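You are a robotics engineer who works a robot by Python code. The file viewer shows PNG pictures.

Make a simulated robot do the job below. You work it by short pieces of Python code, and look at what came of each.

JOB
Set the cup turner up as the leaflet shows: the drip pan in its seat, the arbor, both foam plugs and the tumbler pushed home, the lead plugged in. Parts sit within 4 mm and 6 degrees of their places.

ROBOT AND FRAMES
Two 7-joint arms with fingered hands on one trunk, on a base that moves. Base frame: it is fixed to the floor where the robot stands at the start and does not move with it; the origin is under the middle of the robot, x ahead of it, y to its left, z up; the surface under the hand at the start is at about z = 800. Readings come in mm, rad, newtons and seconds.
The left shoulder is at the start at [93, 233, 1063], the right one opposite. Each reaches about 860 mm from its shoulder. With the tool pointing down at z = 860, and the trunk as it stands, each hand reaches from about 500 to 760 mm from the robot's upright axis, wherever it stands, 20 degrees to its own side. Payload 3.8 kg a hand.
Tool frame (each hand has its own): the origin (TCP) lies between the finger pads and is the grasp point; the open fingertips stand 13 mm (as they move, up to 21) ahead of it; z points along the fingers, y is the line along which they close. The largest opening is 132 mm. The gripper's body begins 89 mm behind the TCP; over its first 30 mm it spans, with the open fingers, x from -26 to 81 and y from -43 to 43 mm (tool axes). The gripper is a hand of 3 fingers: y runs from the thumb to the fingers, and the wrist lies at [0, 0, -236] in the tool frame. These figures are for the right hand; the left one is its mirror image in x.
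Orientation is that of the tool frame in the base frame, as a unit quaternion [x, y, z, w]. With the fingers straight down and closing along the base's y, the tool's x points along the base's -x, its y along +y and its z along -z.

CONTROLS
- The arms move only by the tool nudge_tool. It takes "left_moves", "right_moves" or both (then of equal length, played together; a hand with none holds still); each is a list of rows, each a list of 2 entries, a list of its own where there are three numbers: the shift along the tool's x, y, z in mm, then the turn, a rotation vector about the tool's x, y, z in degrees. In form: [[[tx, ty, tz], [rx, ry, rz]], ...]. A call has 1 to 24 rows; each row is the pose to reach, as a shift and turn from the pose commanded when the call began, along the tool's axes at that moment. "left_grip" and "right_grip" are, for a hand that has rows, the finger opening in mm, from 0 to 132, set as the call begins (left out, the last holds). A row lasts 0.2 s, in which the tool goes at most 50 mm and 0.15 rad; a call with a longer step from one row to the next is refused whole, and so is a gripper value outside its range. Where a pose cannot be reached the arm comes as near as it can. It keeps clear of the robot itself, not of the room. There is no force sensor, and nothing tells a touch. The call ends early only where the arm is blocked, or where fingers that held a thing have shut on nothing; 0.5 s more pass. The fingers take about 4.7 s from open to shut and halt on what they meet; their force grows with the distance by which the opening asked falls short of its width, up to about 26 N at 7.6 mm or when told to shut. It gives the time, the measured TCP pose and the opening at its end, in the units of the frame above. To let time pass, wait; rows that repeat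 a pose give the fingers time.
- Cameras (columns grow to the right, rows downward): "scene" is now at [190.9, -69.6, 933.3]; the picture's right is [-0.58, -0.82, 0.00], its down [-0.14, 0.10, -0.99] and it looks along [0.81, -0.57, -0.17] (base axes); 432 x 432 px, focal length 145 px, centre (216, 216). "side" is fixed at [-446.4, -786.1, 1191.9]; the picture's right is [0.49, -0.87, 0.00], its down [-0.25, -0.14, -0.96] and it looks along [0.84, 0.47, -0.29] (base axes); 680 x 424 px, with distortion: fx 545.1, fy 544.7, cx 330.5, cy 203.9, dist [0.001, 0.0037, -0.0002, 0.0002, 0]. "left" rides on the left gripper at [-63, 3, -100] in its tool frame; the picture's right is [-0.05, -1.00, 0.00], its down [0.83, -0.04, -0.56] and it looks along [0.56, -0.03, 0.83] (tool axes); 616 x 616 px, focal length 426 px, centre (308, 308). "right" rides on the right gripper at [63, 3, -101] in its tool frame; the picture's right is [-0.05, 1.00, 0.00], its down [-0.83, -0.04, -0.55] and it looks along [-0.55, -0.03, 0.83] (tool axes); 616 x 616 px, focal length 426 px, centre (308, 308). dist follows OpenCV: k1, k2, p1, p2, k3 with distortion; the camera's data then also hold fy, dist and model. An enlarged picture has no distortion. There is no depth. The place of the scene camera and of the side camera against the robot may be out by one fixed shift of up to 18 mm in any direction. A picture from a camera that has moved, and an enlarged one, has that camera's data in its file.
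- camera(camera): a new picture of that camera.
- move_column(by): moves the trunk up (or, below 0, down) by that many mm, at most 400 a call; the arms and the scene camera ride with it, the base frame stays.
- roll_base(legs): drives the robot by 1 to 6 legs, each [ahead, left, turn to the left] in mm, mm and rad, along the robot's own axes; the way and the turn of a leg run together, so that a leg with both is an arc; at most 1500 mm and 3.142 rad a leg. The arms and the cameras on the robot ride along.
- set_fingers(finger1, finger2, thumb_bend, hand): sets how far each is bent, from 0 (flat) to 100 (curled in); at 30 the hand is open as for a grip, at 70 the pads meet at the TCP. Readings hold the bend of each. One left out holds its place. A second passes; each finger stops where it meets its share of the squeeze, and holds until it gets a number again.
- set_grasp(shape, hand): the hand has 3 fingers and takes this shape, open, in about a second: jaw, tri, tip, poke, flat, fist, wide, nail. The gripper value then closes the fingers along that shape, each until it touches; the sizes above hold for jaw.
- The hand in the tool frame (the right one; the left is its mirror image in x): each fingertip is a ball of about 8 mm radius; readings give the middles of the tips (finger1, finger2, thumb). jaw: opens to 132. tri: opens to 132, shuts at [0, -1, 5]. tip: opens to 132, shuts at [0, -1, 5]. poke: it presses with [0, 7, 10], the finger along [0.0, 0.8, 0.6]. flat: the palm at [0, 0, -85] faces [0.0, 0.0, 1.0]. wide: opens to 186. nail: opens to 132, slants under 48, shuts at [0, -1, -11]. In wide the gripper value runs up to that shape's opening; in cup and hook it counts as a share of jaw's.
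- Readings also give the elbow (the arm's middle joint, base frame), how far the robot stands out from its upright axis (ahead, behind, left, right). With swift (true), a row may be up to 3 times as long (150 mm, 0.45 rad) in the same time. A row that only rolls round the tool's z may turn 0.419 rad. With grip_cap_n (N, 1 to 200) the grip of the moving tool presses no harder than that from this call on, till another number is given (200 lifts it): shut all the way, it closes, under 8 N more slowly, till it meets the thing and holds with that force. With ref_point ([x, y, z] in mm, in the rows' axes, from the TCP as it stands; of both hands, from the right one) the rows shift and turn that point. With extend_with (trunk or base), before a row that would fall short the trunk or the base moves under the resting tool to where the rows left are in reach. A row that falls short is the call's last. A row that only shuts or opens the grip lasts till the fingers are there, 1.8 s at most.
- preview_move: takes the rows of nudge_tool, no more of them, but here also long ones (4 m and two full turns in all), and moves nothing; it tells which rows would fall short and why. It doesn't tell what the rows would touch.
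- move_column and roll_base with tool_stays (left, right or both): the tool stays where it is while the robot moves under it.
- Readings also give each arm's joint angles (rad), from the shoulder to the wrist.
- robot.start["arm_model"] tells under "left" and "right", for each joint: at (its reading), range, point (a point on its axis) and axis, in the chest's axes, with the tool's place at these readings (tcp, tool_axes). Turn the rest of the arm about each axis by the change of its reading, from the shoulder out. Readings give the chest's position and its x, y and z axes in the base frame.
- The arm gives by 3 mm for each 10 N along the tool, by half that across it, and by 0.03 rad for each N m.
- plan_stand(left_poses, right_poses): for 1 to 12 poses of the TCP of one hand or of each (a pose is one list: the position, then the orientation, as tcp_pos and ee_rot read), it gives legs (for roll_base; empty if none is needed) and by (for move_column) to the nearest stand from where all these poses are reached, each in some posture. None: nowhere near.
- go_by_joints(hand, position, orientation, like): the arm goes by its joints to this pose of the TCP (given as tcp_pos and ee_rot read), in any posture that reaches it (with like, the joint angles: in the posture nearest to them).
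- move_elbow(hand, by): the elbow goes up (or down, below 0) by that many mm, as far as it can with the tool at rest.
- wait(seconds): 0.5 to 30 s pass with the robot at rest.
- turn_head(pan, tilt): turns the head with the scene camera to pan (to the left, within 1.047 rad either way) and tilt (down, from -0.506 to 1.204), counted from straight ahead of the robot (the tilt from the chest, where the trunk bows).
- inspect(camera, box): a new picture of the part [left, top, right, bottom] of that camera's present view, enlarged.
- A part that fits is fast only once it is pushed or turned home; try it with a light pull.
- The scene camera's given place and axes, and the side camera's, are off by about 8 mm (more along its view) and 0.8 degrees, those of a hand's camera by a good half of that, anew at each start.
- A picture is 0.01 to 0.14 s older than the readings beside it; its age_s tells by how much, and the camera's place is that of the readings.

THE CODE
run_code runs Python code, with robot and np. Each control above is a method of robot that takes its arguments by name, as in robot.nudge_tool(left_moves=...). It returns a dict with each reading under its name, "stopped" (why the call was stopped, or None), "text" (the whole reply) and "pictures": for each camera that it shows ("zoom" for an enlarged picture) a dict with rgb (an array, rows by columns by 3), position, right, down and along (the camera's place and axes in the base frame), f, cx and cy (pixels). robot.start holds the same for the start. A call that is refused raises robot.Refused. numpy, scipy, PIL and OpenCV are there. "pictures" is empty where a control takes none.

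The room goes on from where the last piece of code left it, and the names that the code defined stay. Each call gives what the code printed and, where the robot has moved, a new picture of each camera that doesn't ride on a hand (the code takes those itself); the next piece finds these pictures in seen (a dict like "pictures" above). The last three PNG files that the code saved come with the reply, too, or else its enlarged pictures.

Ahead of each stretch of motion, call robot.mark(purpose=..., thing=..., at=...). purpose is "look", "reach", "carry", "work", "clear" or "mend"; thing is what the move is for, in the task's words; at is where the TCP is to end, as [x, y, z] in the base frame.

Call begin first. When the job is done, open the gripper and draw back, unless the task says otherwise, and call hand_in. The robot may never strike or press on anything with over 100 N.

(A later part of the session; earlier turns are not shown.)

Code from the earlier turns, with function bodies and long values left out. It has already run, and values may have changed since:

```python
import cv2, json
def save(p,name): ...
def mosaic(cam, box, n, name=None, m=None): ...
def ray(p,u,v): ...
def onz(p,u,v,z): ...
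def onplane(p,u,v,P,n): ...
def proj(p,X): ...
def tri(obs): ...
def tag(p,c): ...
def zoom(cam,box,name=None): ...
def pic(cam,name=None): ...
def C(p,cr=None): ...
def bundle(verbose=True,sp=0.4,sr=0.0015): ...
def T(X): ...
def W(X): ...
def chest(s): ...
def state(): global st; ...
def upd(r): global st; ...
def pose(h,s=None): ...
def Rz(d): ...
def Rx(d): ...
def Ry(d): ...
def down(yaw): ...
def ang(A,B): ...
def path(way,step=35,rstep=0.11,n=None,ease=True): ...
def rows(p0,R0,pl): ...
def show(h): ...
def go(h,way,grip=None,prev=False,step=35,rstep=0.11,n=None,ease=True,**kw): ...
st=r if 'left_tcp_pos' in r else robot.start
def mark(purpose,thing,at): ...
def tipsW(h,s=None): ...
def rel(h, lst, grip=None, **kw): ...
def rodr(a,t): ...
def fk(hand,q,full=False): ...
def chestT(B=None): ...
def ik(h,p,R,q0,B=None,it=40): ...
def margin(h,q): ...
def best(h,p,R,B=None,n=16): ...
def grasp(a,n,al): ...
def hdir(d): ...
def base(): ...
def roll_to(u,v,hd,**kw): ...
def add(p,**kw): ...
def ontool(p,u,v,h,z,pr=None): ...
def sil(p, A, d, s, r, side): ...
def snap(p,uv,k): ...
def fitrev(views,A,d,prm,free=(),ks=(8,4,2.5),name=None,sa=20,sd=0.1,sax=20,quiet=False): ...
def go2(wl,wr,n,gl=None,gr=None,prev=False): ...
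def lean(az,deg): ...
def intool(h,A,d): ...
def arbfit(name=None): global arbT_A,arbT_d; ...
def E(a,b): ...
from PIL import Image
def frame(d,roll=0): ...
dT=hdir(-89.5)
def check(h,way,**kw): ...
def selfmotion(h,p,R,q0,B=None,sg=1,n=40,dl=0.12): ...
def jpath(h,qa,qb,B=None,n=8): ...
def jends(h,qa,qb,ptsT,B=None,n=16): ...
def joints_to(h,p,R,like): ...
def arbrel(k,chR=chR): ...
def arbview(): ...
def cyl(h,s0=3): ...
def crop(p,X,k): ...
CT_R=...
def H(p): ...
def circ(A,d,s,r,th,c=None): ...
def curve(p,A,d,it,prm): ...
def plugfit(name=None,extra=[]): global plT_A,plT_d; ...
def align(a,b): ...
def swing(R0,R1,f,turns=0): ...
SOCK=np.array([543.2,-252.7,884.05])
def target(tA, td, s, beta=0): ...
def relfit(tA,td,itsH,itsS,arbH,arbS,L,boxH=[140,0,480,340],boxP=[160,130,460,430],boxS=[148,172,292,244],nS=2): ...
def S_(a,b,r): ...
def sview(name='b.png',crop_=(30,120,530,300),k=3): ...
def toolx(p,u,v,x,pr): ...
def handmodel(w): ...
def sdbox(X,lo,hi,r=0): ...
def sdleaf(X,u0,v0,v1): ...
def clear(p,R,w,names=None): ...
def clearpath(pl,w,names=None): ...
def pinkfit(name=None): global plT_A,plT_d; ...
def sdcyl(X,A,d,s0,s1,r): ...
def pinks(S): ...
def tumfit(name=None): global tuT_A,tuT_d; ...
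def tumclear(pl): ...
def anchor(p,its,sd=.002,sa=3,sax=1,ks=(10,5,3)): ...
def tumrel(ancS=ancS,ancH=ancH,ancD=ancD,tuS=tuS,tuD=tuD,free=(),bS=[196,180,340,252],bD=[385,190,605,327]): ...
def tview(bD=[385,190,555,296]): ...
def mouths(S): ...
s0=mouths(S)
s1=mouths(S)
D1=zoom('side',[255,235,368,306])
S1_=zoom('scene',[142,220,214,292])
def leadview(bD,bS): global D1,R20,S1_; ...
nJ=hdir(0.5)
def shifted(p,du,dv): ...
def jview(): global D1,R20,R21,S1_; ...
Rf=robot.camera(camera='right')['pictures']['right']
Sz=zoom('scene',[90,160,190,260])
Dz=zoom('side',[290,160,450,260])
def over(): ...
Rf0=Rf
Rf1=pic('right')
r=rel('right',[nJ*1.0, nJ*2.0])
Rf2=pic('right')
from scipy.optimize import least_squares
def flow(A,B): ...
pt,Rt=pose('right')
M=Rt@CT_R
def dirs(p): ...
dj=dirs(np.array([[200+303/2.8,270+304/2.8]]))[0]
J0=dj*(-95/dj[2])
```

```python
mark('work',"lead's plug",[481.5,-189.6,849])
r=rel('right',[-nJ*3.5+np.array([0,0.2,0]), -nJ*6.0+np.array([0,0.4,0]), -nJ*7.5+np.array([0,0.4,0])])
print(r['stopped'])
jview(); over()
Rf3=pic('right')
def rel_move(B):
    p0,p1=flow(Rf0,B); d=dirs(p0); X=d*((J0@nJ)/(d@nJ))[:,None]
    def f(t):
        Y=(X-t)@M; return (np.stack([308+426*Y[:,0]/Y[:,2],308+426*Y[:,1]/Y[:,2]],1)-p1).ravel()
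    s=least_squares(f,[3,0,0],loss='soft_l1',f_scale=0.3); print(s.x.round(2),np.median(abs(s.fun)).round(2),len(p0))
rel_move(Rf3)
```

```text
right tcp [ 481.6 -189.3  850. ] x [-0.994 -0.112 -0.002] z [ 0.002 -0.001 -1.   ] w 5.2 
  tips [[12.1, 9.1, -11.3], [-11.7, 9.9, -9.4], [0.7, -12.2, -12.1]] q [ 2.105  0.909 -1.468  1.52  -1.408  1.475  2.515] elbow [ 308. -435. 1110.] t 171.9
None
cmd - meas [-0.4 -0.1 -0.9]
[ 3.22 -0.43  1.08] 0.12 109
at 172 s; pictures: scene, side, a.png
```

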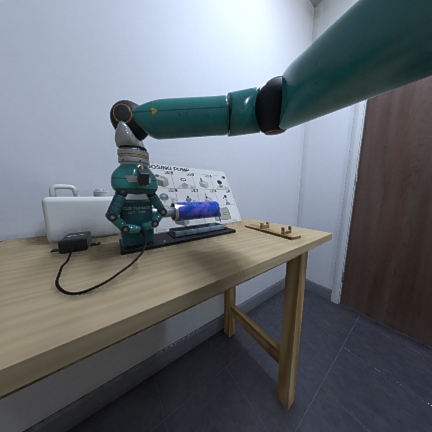

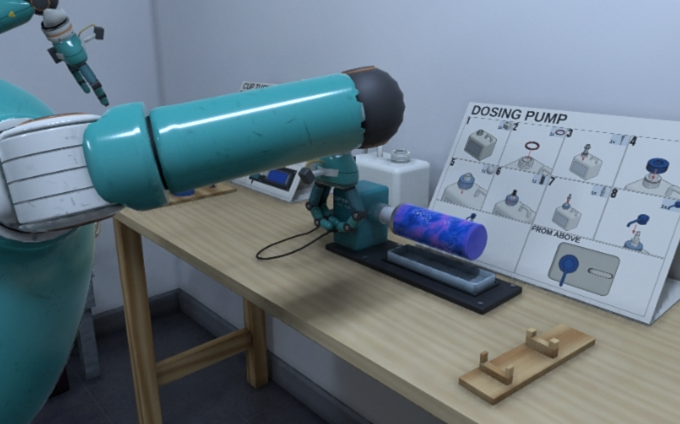

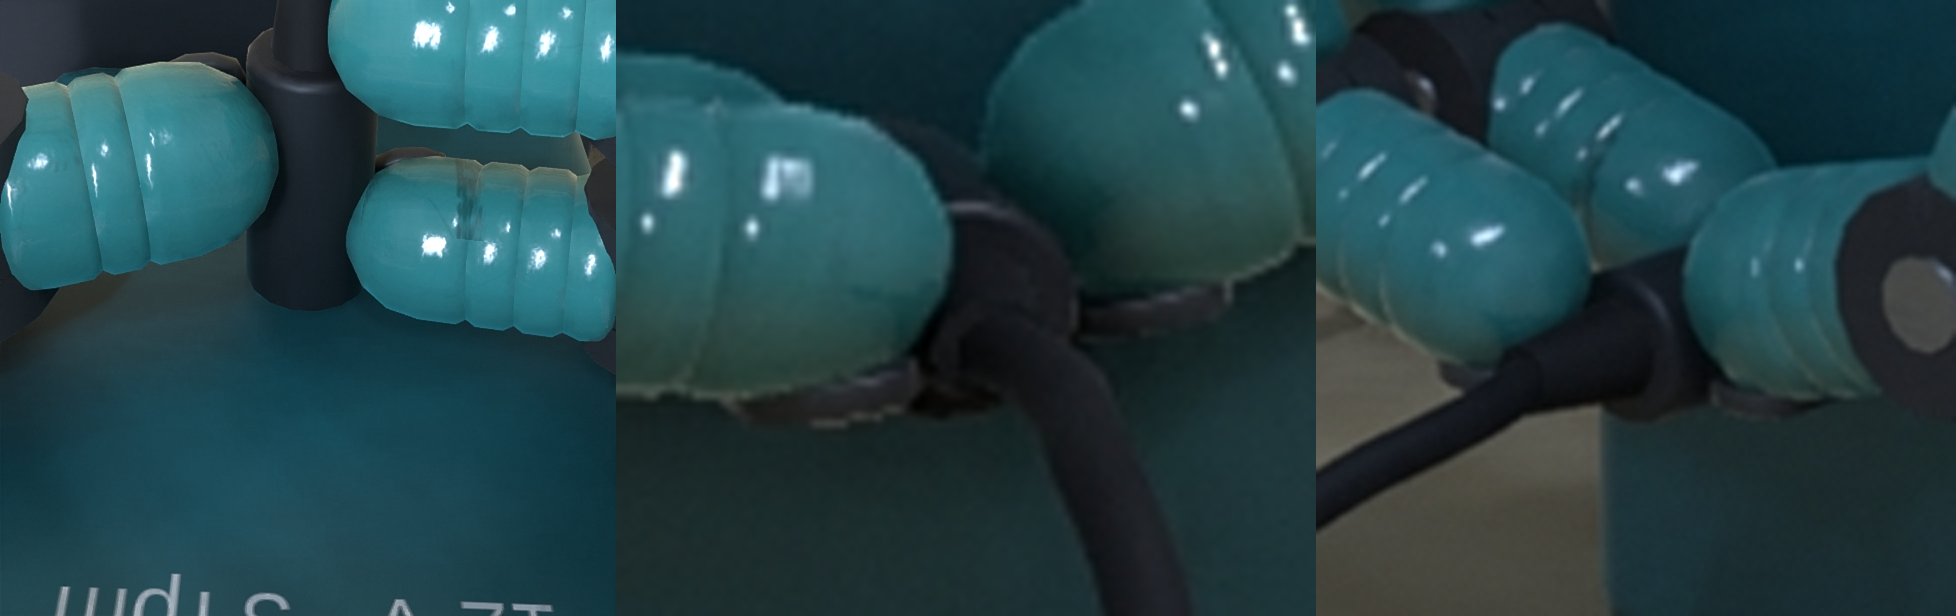

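```python
Dj3=D1
r=rel('right',[-nJ*1.5+np.array([0,0,-0.6])])
print(r['stopped'])
jview(); over()
Rf4=pic('right'); rel_move(Rf4)
```

```text
right tcp [ 480.2 -189.   848.2] x [-0.994 -0.112 -0.004] z [ 0.004 -0.001 -1.   ] w 5.2 
  tips [[12.1, 9.1, -11.3], [-12.1, 10.2, -11.0], [0.7, -12.2, -12.1]] q [ 2.103  0.911 -1.466  1.527 -1.41   1.473  2.519] elbow [ 310. -434. 1109.] t 172.4
None
cmd - meas [-0.8 -0.8 -0.3]
[ 2.13 -0.58  0.87] 0.12 109
at 172 s; pictures: scene, side, a.png
```

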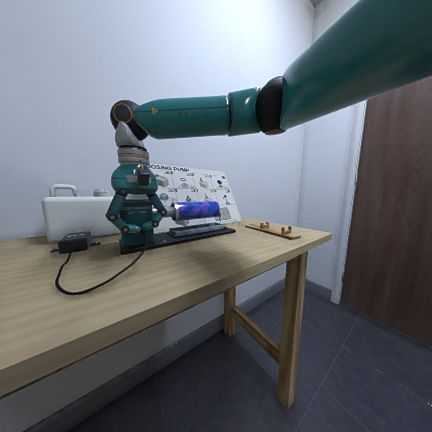

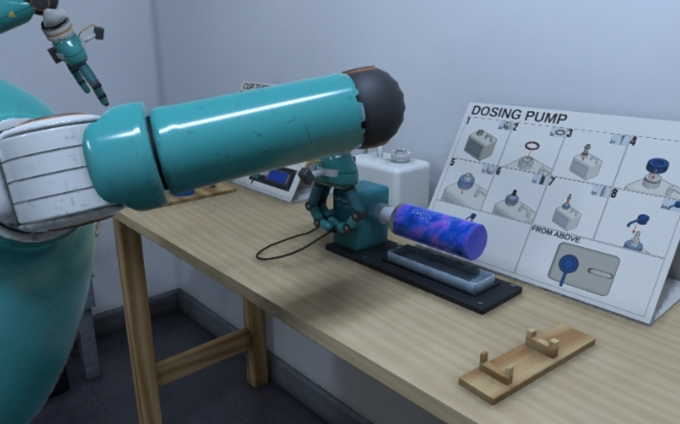

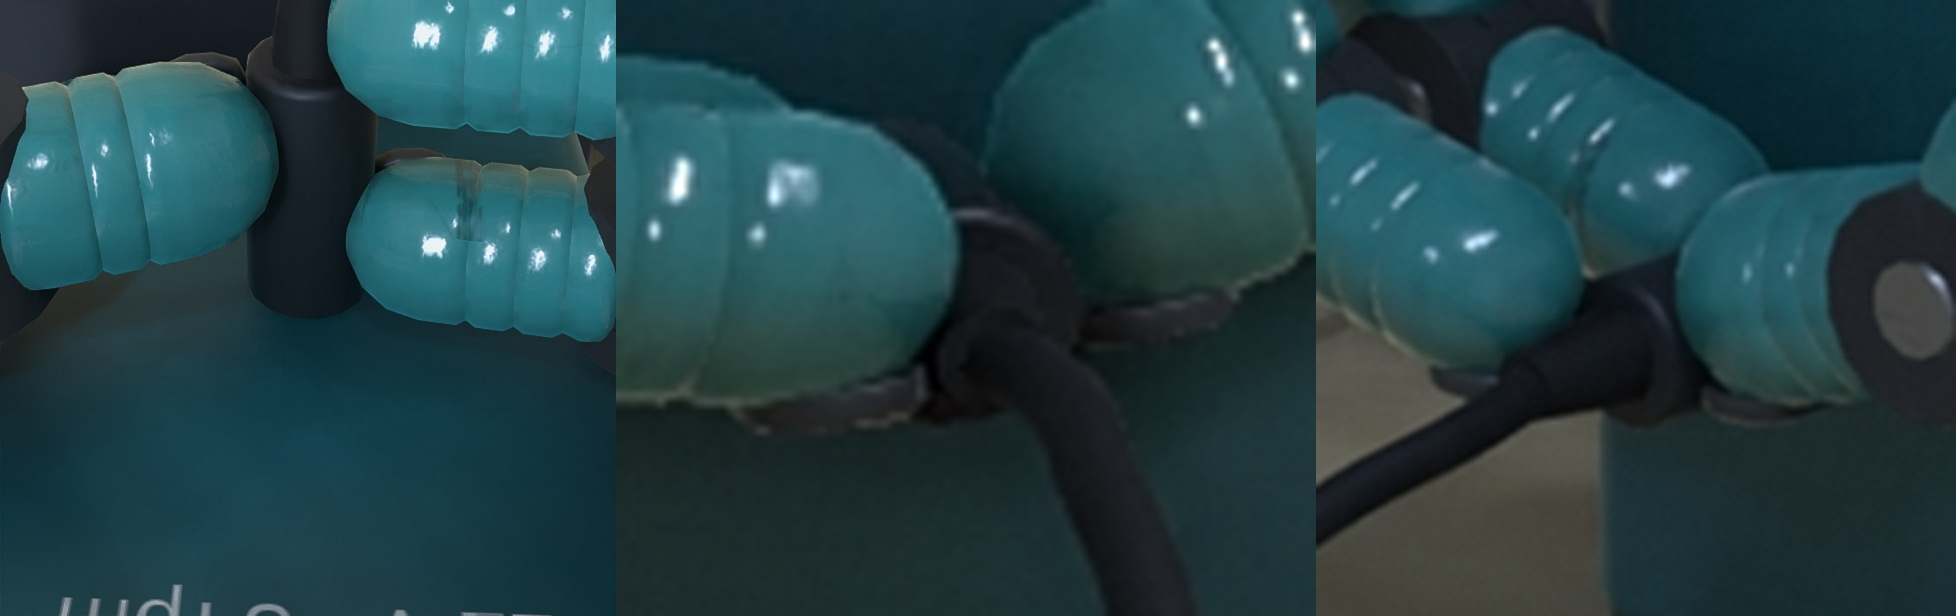

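```python
print(SOCK,dT)
PARK=np.array([395,-215,975.])
print(check('right',[(np.array([465,-190,890.]),down(6.5)),(PARK,down(6.5))]))
mark('clear',"lead's plug",PARK)
r=rel('right',[(0,0,0)],grip=36)
print(r['stopped'])
jview()
```

```text
[ 543.2  -252.7   884.05] [ 0.009 -1.     0.   ]
6 rows: every row is in reach
True
right tcp [ 479.8 -190.1  847.9] x [-0.994 -0.114 -0.   ] z [ 0.    -0.002 -1.   ] w 36.0 
  tips [[11.3, 26.4, -11.4], [-11.7, 25.9, -10.7], [-0.1, -27.7, -12.8]] q [ 2.101  0.913 -1.468  1.532 -1.408  1.473  2.52 ] elbow [ 310. -434. 1109.] t 173.9
None
at 174 s; pictures: scene, side, a.png
```

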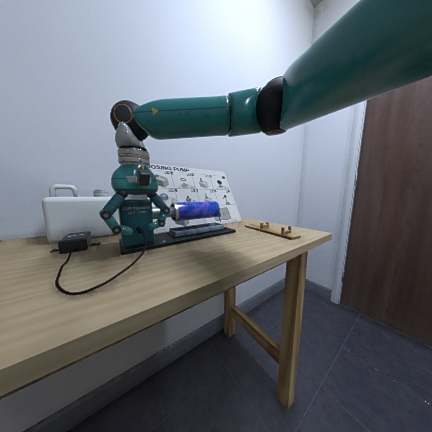

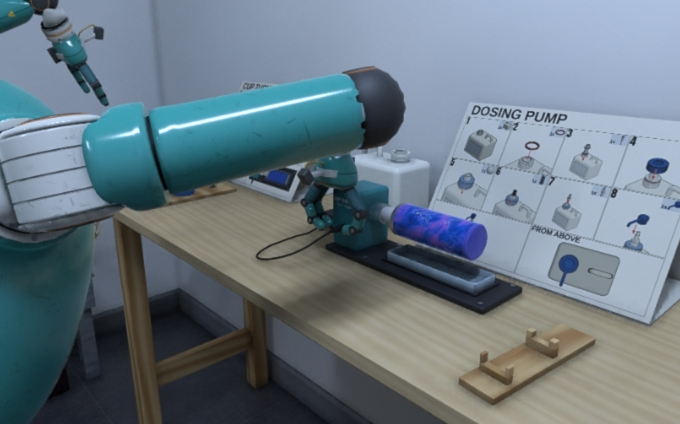

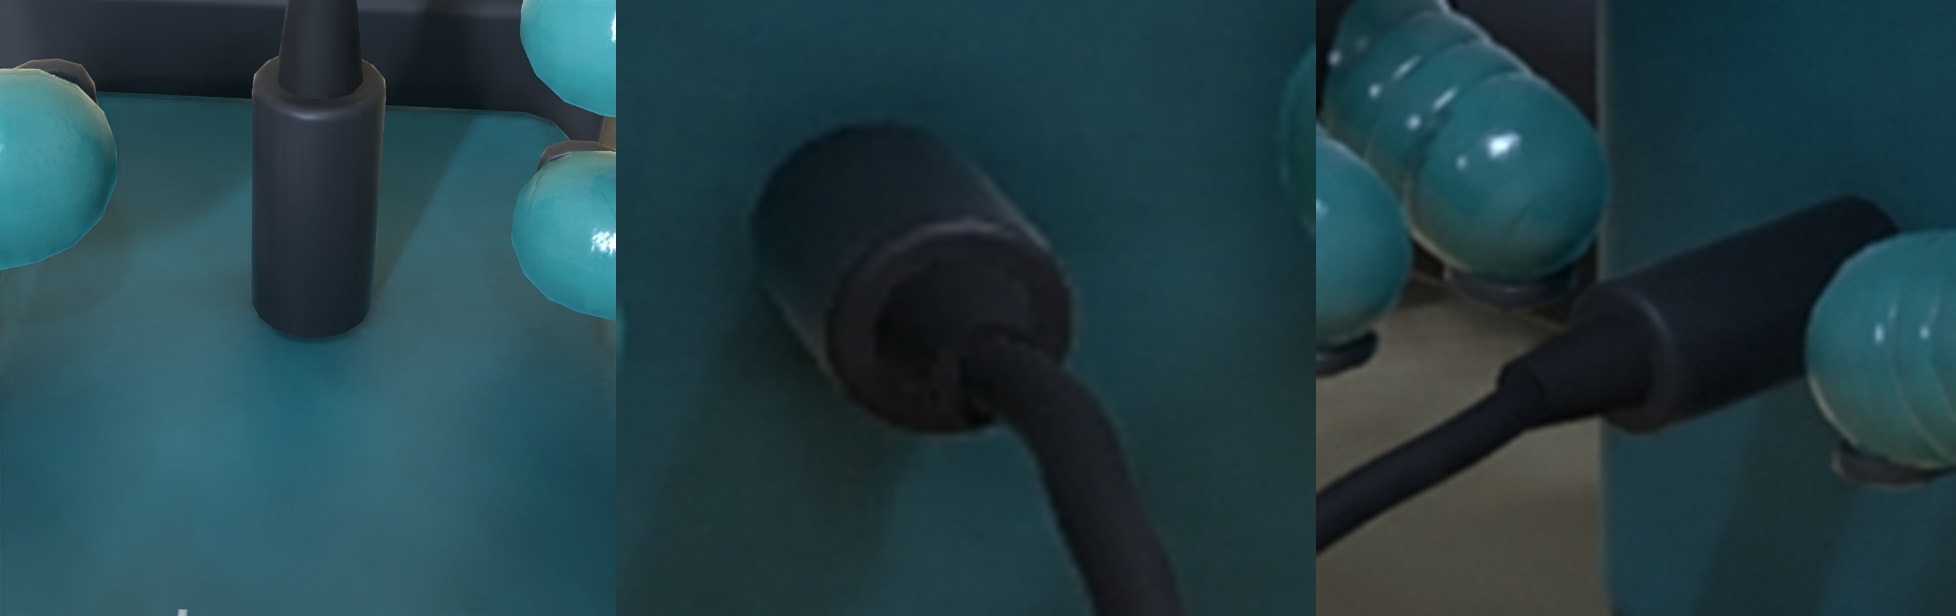

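```python
r=go('right',[(np.array([462,-190,885.]),down(6.5)),(PARK,down(6.5))],grip=72,step=25)
print(r['stopped'])
Dz=mosaic('side',[250,150,570,350],2,2); Sz=mosaic('scene',[100,185,244,257],2,1); Rz=pic('right')
Image.fromarray(Dz['rgb']).save('a.png')
Image.fromarray(Sz['rgb']).resize((1728,864),Image.BICUBIC).save('b.png')
Image.fromarray(Rz['rgb'][::-1,::-1]).resize((924,924),Image.BICUBIC).save('c.png')
```

```text
right tcp [ 393.9 -214.5  975.8] x [-0.994 -0.11  -0.002] z [ 0.002 -0.001 -1.   ] w 72.4 
  tips [[11.6, 44.3, 5.5], [-11.9, 44.1, 5.4], [0.0, -44.6, 4.4]] q [ 2.306  1.133 -1.363  1.829 -1.201  1.655  2.677] elbow [ 268. -483. 1175.] t 175.9
None
Traceback (most recent call last):
  File "code121", line 3, in <module>
    Dz=mosaic('side',[250,150,570,350],2,2); Sz=mosaic('scene',[100,185,244,257],2,1); Rz=pic('right')
  File "code5", line 15, in mosaic
    if name: save(first,name)
             ~~~~^^^^^^^^^^^^
  File "code1", line 9, in save
    Image.fromarray(p['rgb']).save(name)
    ~~~~~~~~~~~~~~~~~~~~~~~~~~~~~~^^^^^^
ValueError: unknown file extension:
at 176 s; pictures: scene, side, 576_zoom.png, 577_zoom.png, 578_zoom.png
```

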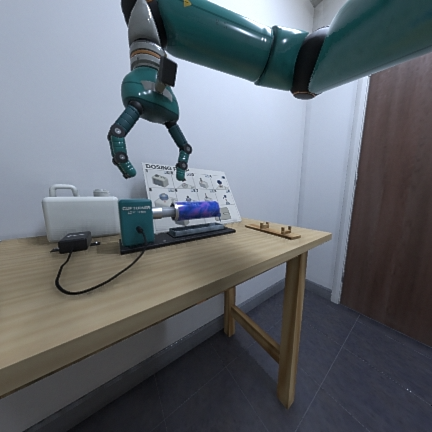

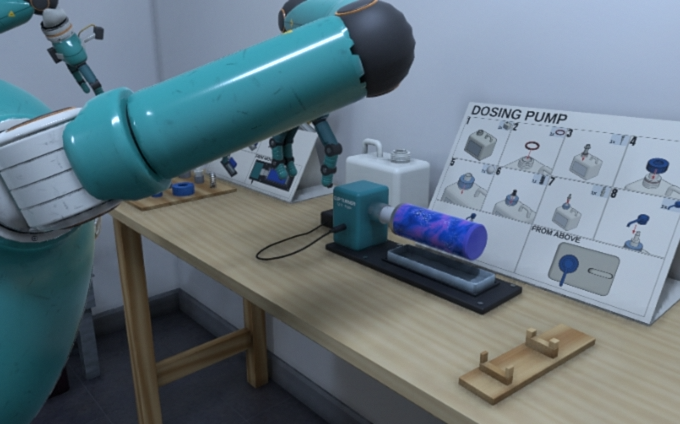

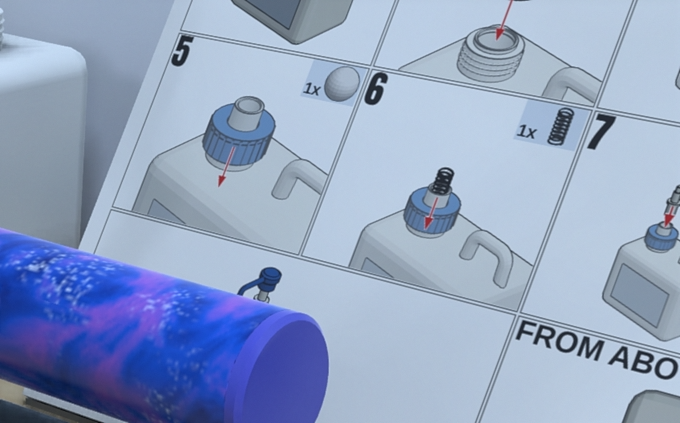

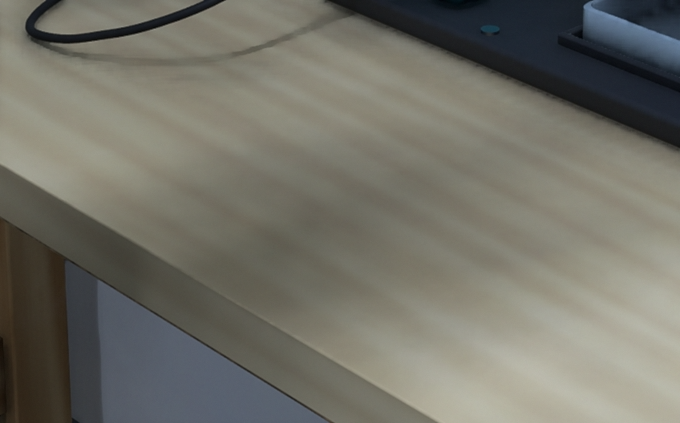

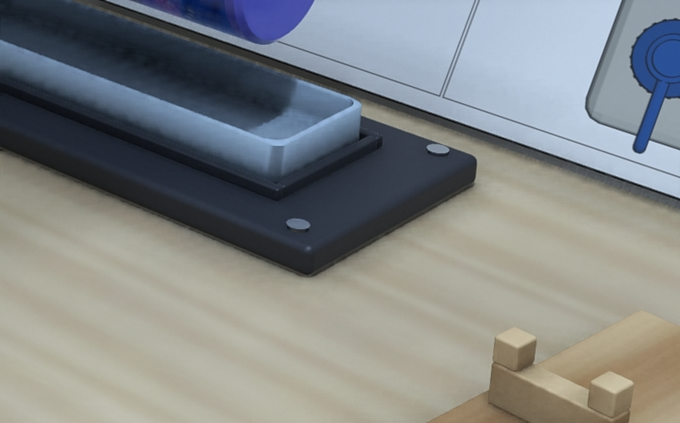

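```python
Dz=mosaic('side',[250,150,570,350],2); Sz=mosaic('scene',[100,185,244,257],2,m=1); Rz=pic('right')
Image.fromarray(np.hstack([Dz['rgb'],cv2.resize(Rz['rgb'][::-1,::-1],(848,848))])).save('a.png')
Image.fromarray(Sz['rgb']).resize((1728,864),Image.BICUBIC).save('b.png')
s0=robot.start['pictures']['side']['rgb']; s1=pic('side')['rgb']
Image.fromarray(np.hstack([s0,s1])).resize((2040,636),Image.BICUBIC).save('c.png')
```

```text
Traceback (most recent call last):
  File "code122", line 2, in <module>
    Image.fromarray(np.hstack([Dz['rgb'],cv2.resize(Rz['rgb'][::-1,::-1],(848,848))])).save('a.png')
                    ~~~~~~~~~^^^^^^^^^^^^^^^^^^^^^^^^^^^^^^^^^^^^^^^^^^^^^^^^^^^^^^^^
ValueError: all the input array dimensions except for the concatenation axis must match exactly, but along dimension 0, the array at index 0 has size 846 and the array at index 1 has size 848
at 176 s; pictures: 583_zoom.png, 584_zoom.png, 585_zoom.png
```

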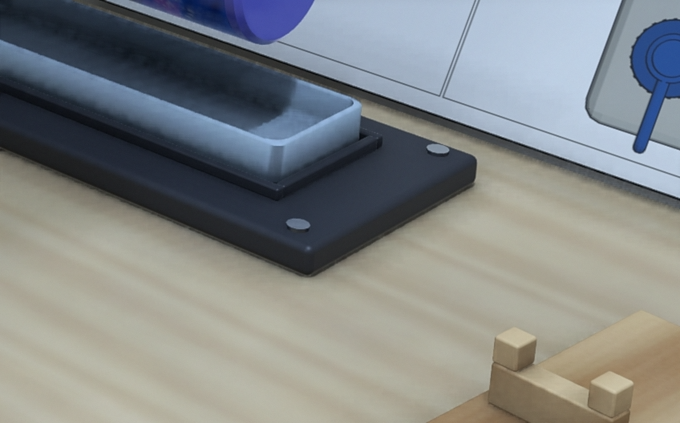

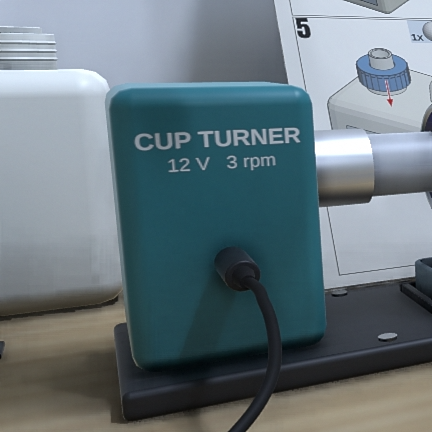

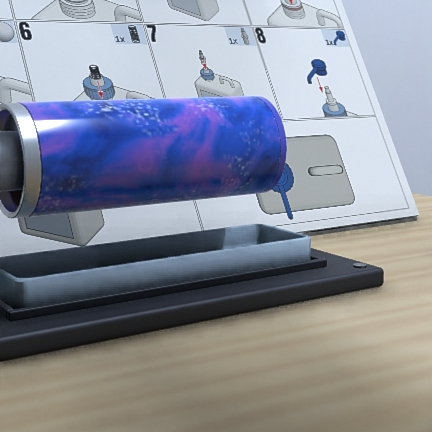

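```python
Image.fromarray(np.hstack([Dz['rgb'],cv2.resize(np.ascontiguousarray(Rz['rgb'][::-1,::-1]),(846,846))])).save('a.png')
s0=robot.start['pictures']['side']['rgb']; s1=pic('side')['rgb']
Image.fromarray(np.hstack([s0,s1])).resize((2040,636),Image.BICUBIC).save('b.png')
D9=zoom('side',[290,190,403,261]); Image.fromarray(D9['rgb']).resize((1360,848),Image.BICUBIC).save('c.png')
```

```text
at 176 s; pictures: c.png
```

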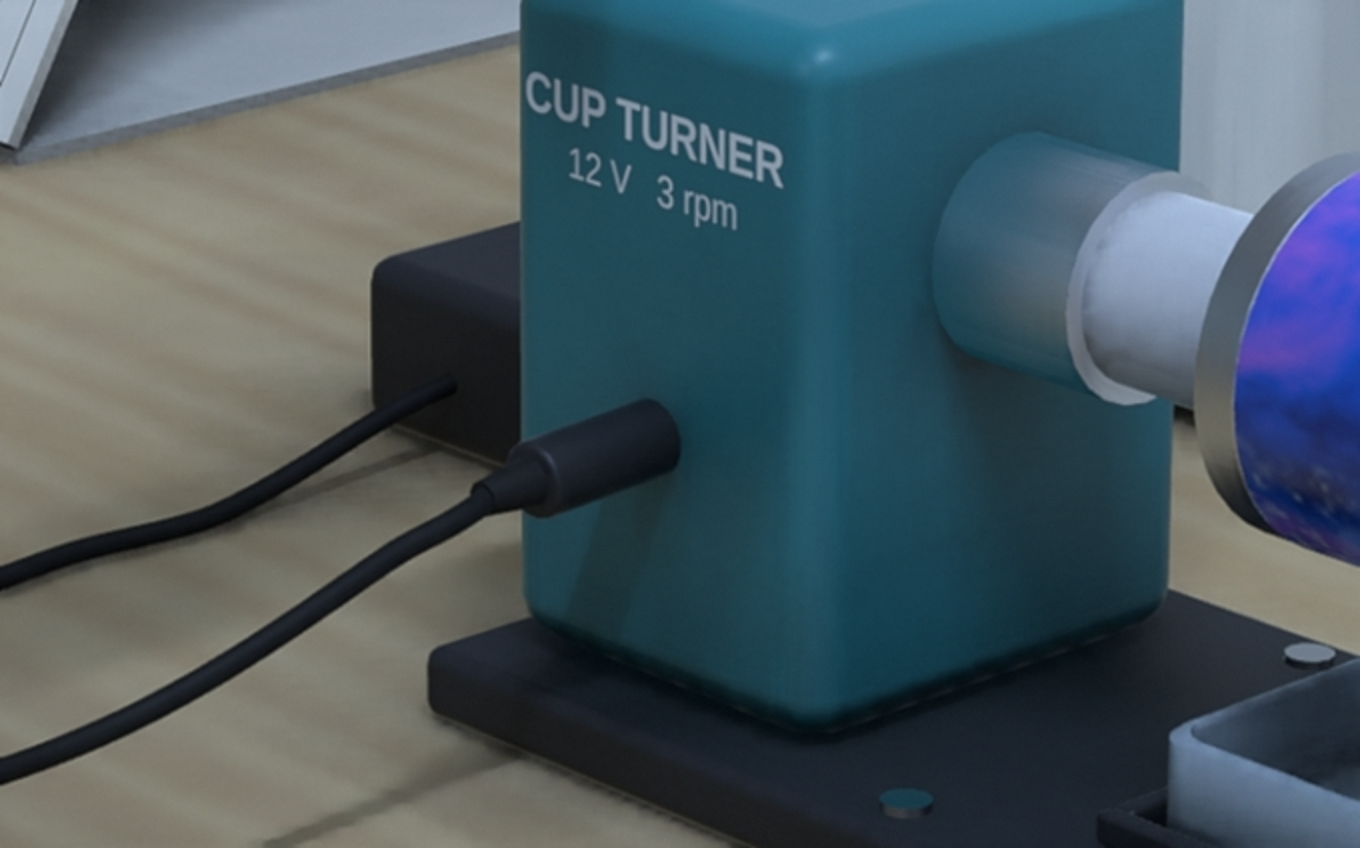

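```python
Image.fromarray(np.hstack([Dz['rgb'],cv2.resize(np.ascontiguousarray(Rz['rgb'][::-1,::-1]),(846,846))])).save('f1.png')
Image.fromarray(np.hstack([s0,s1])).resize((2040,636),Image.BICUBIC).save('f2.png')
```

```text
at 176 s; pictures: none, as the robot has not moved
```

```python
import os
print(os.path.abspath('f1.png'),os.path.abspath('f2.png'))
```

```text
/workdir/runs/start0/f1.png /workdir/runs/start0/f2.png
at 176 s; pictures: none, as the robot has not moved
```

View /workdir/runs/start0/f1.png

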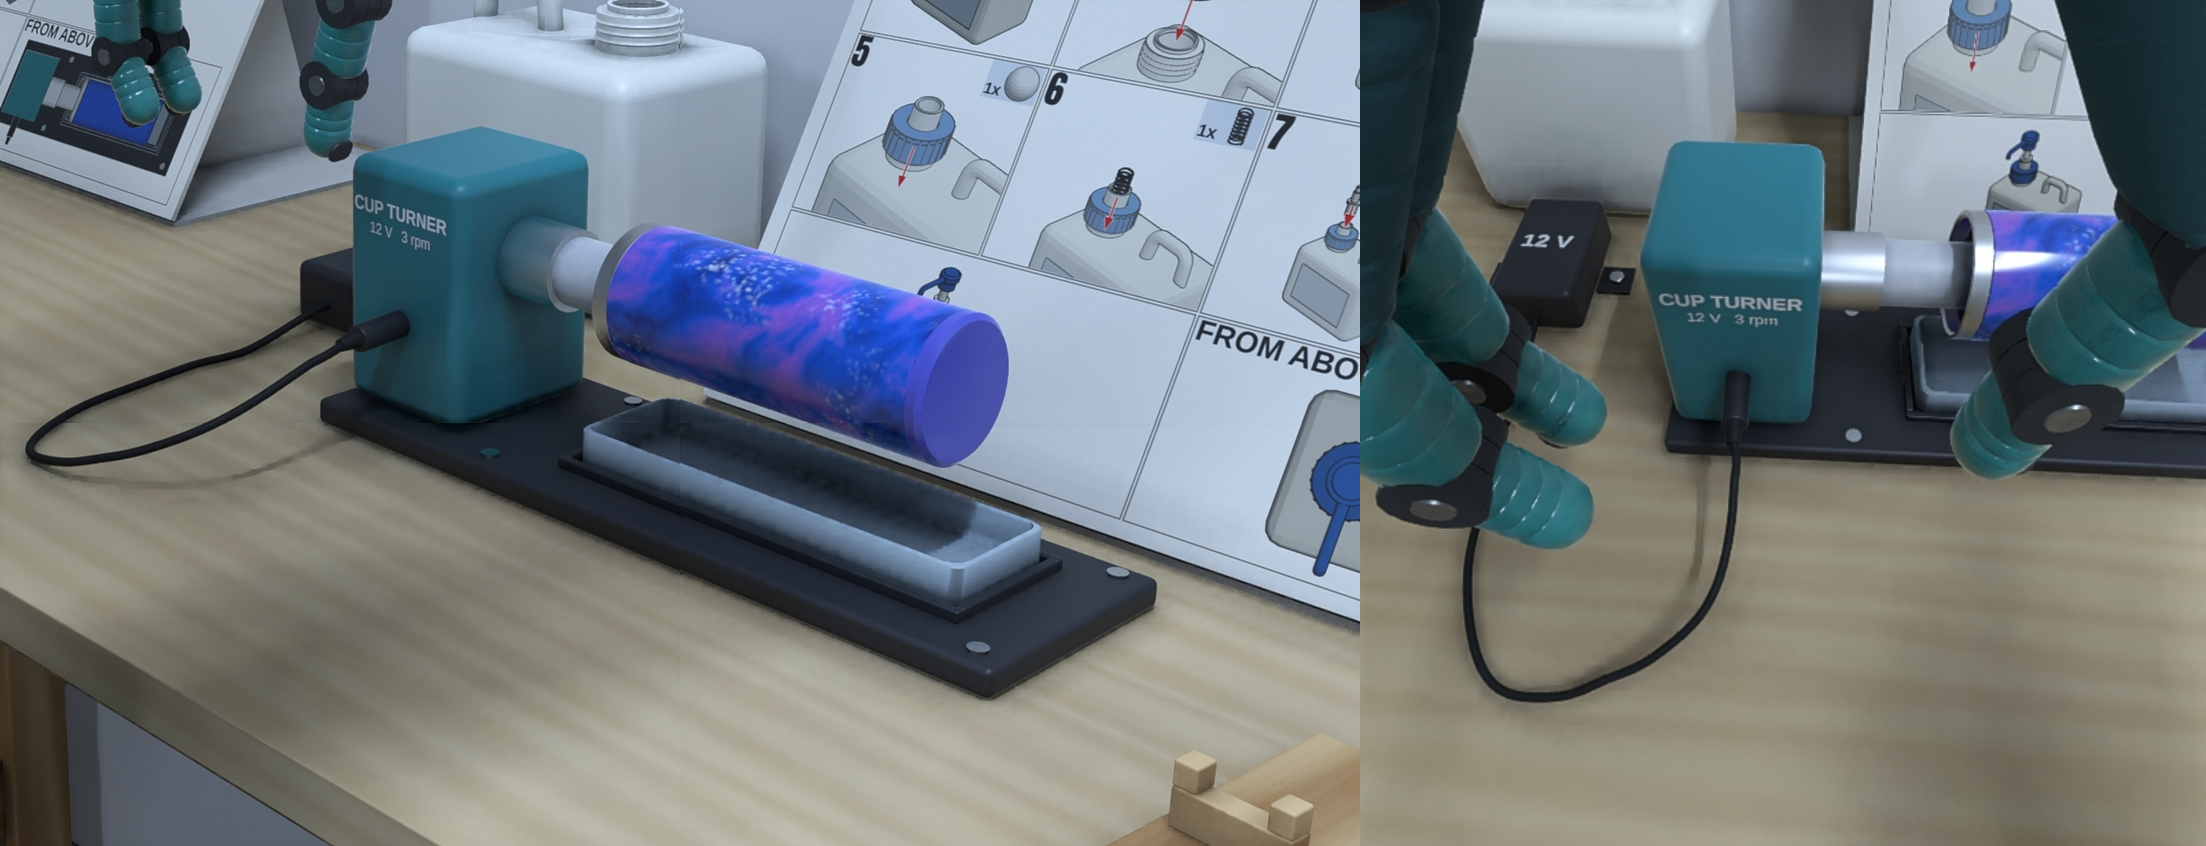

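View /workdir/runs/start0/f2.png

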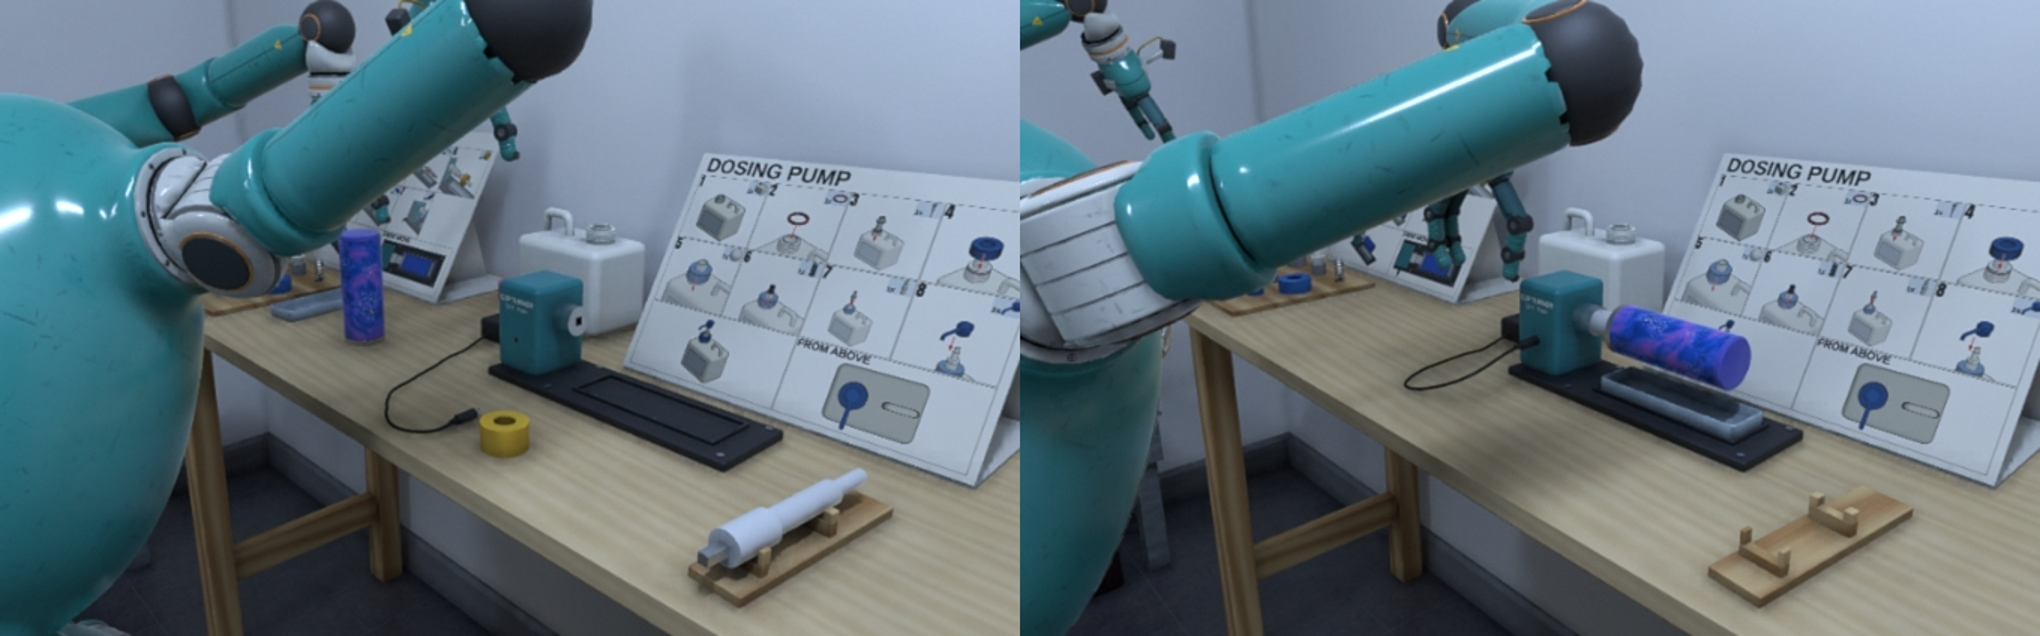

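Request:
hand_in()

```text
Handed in.
```

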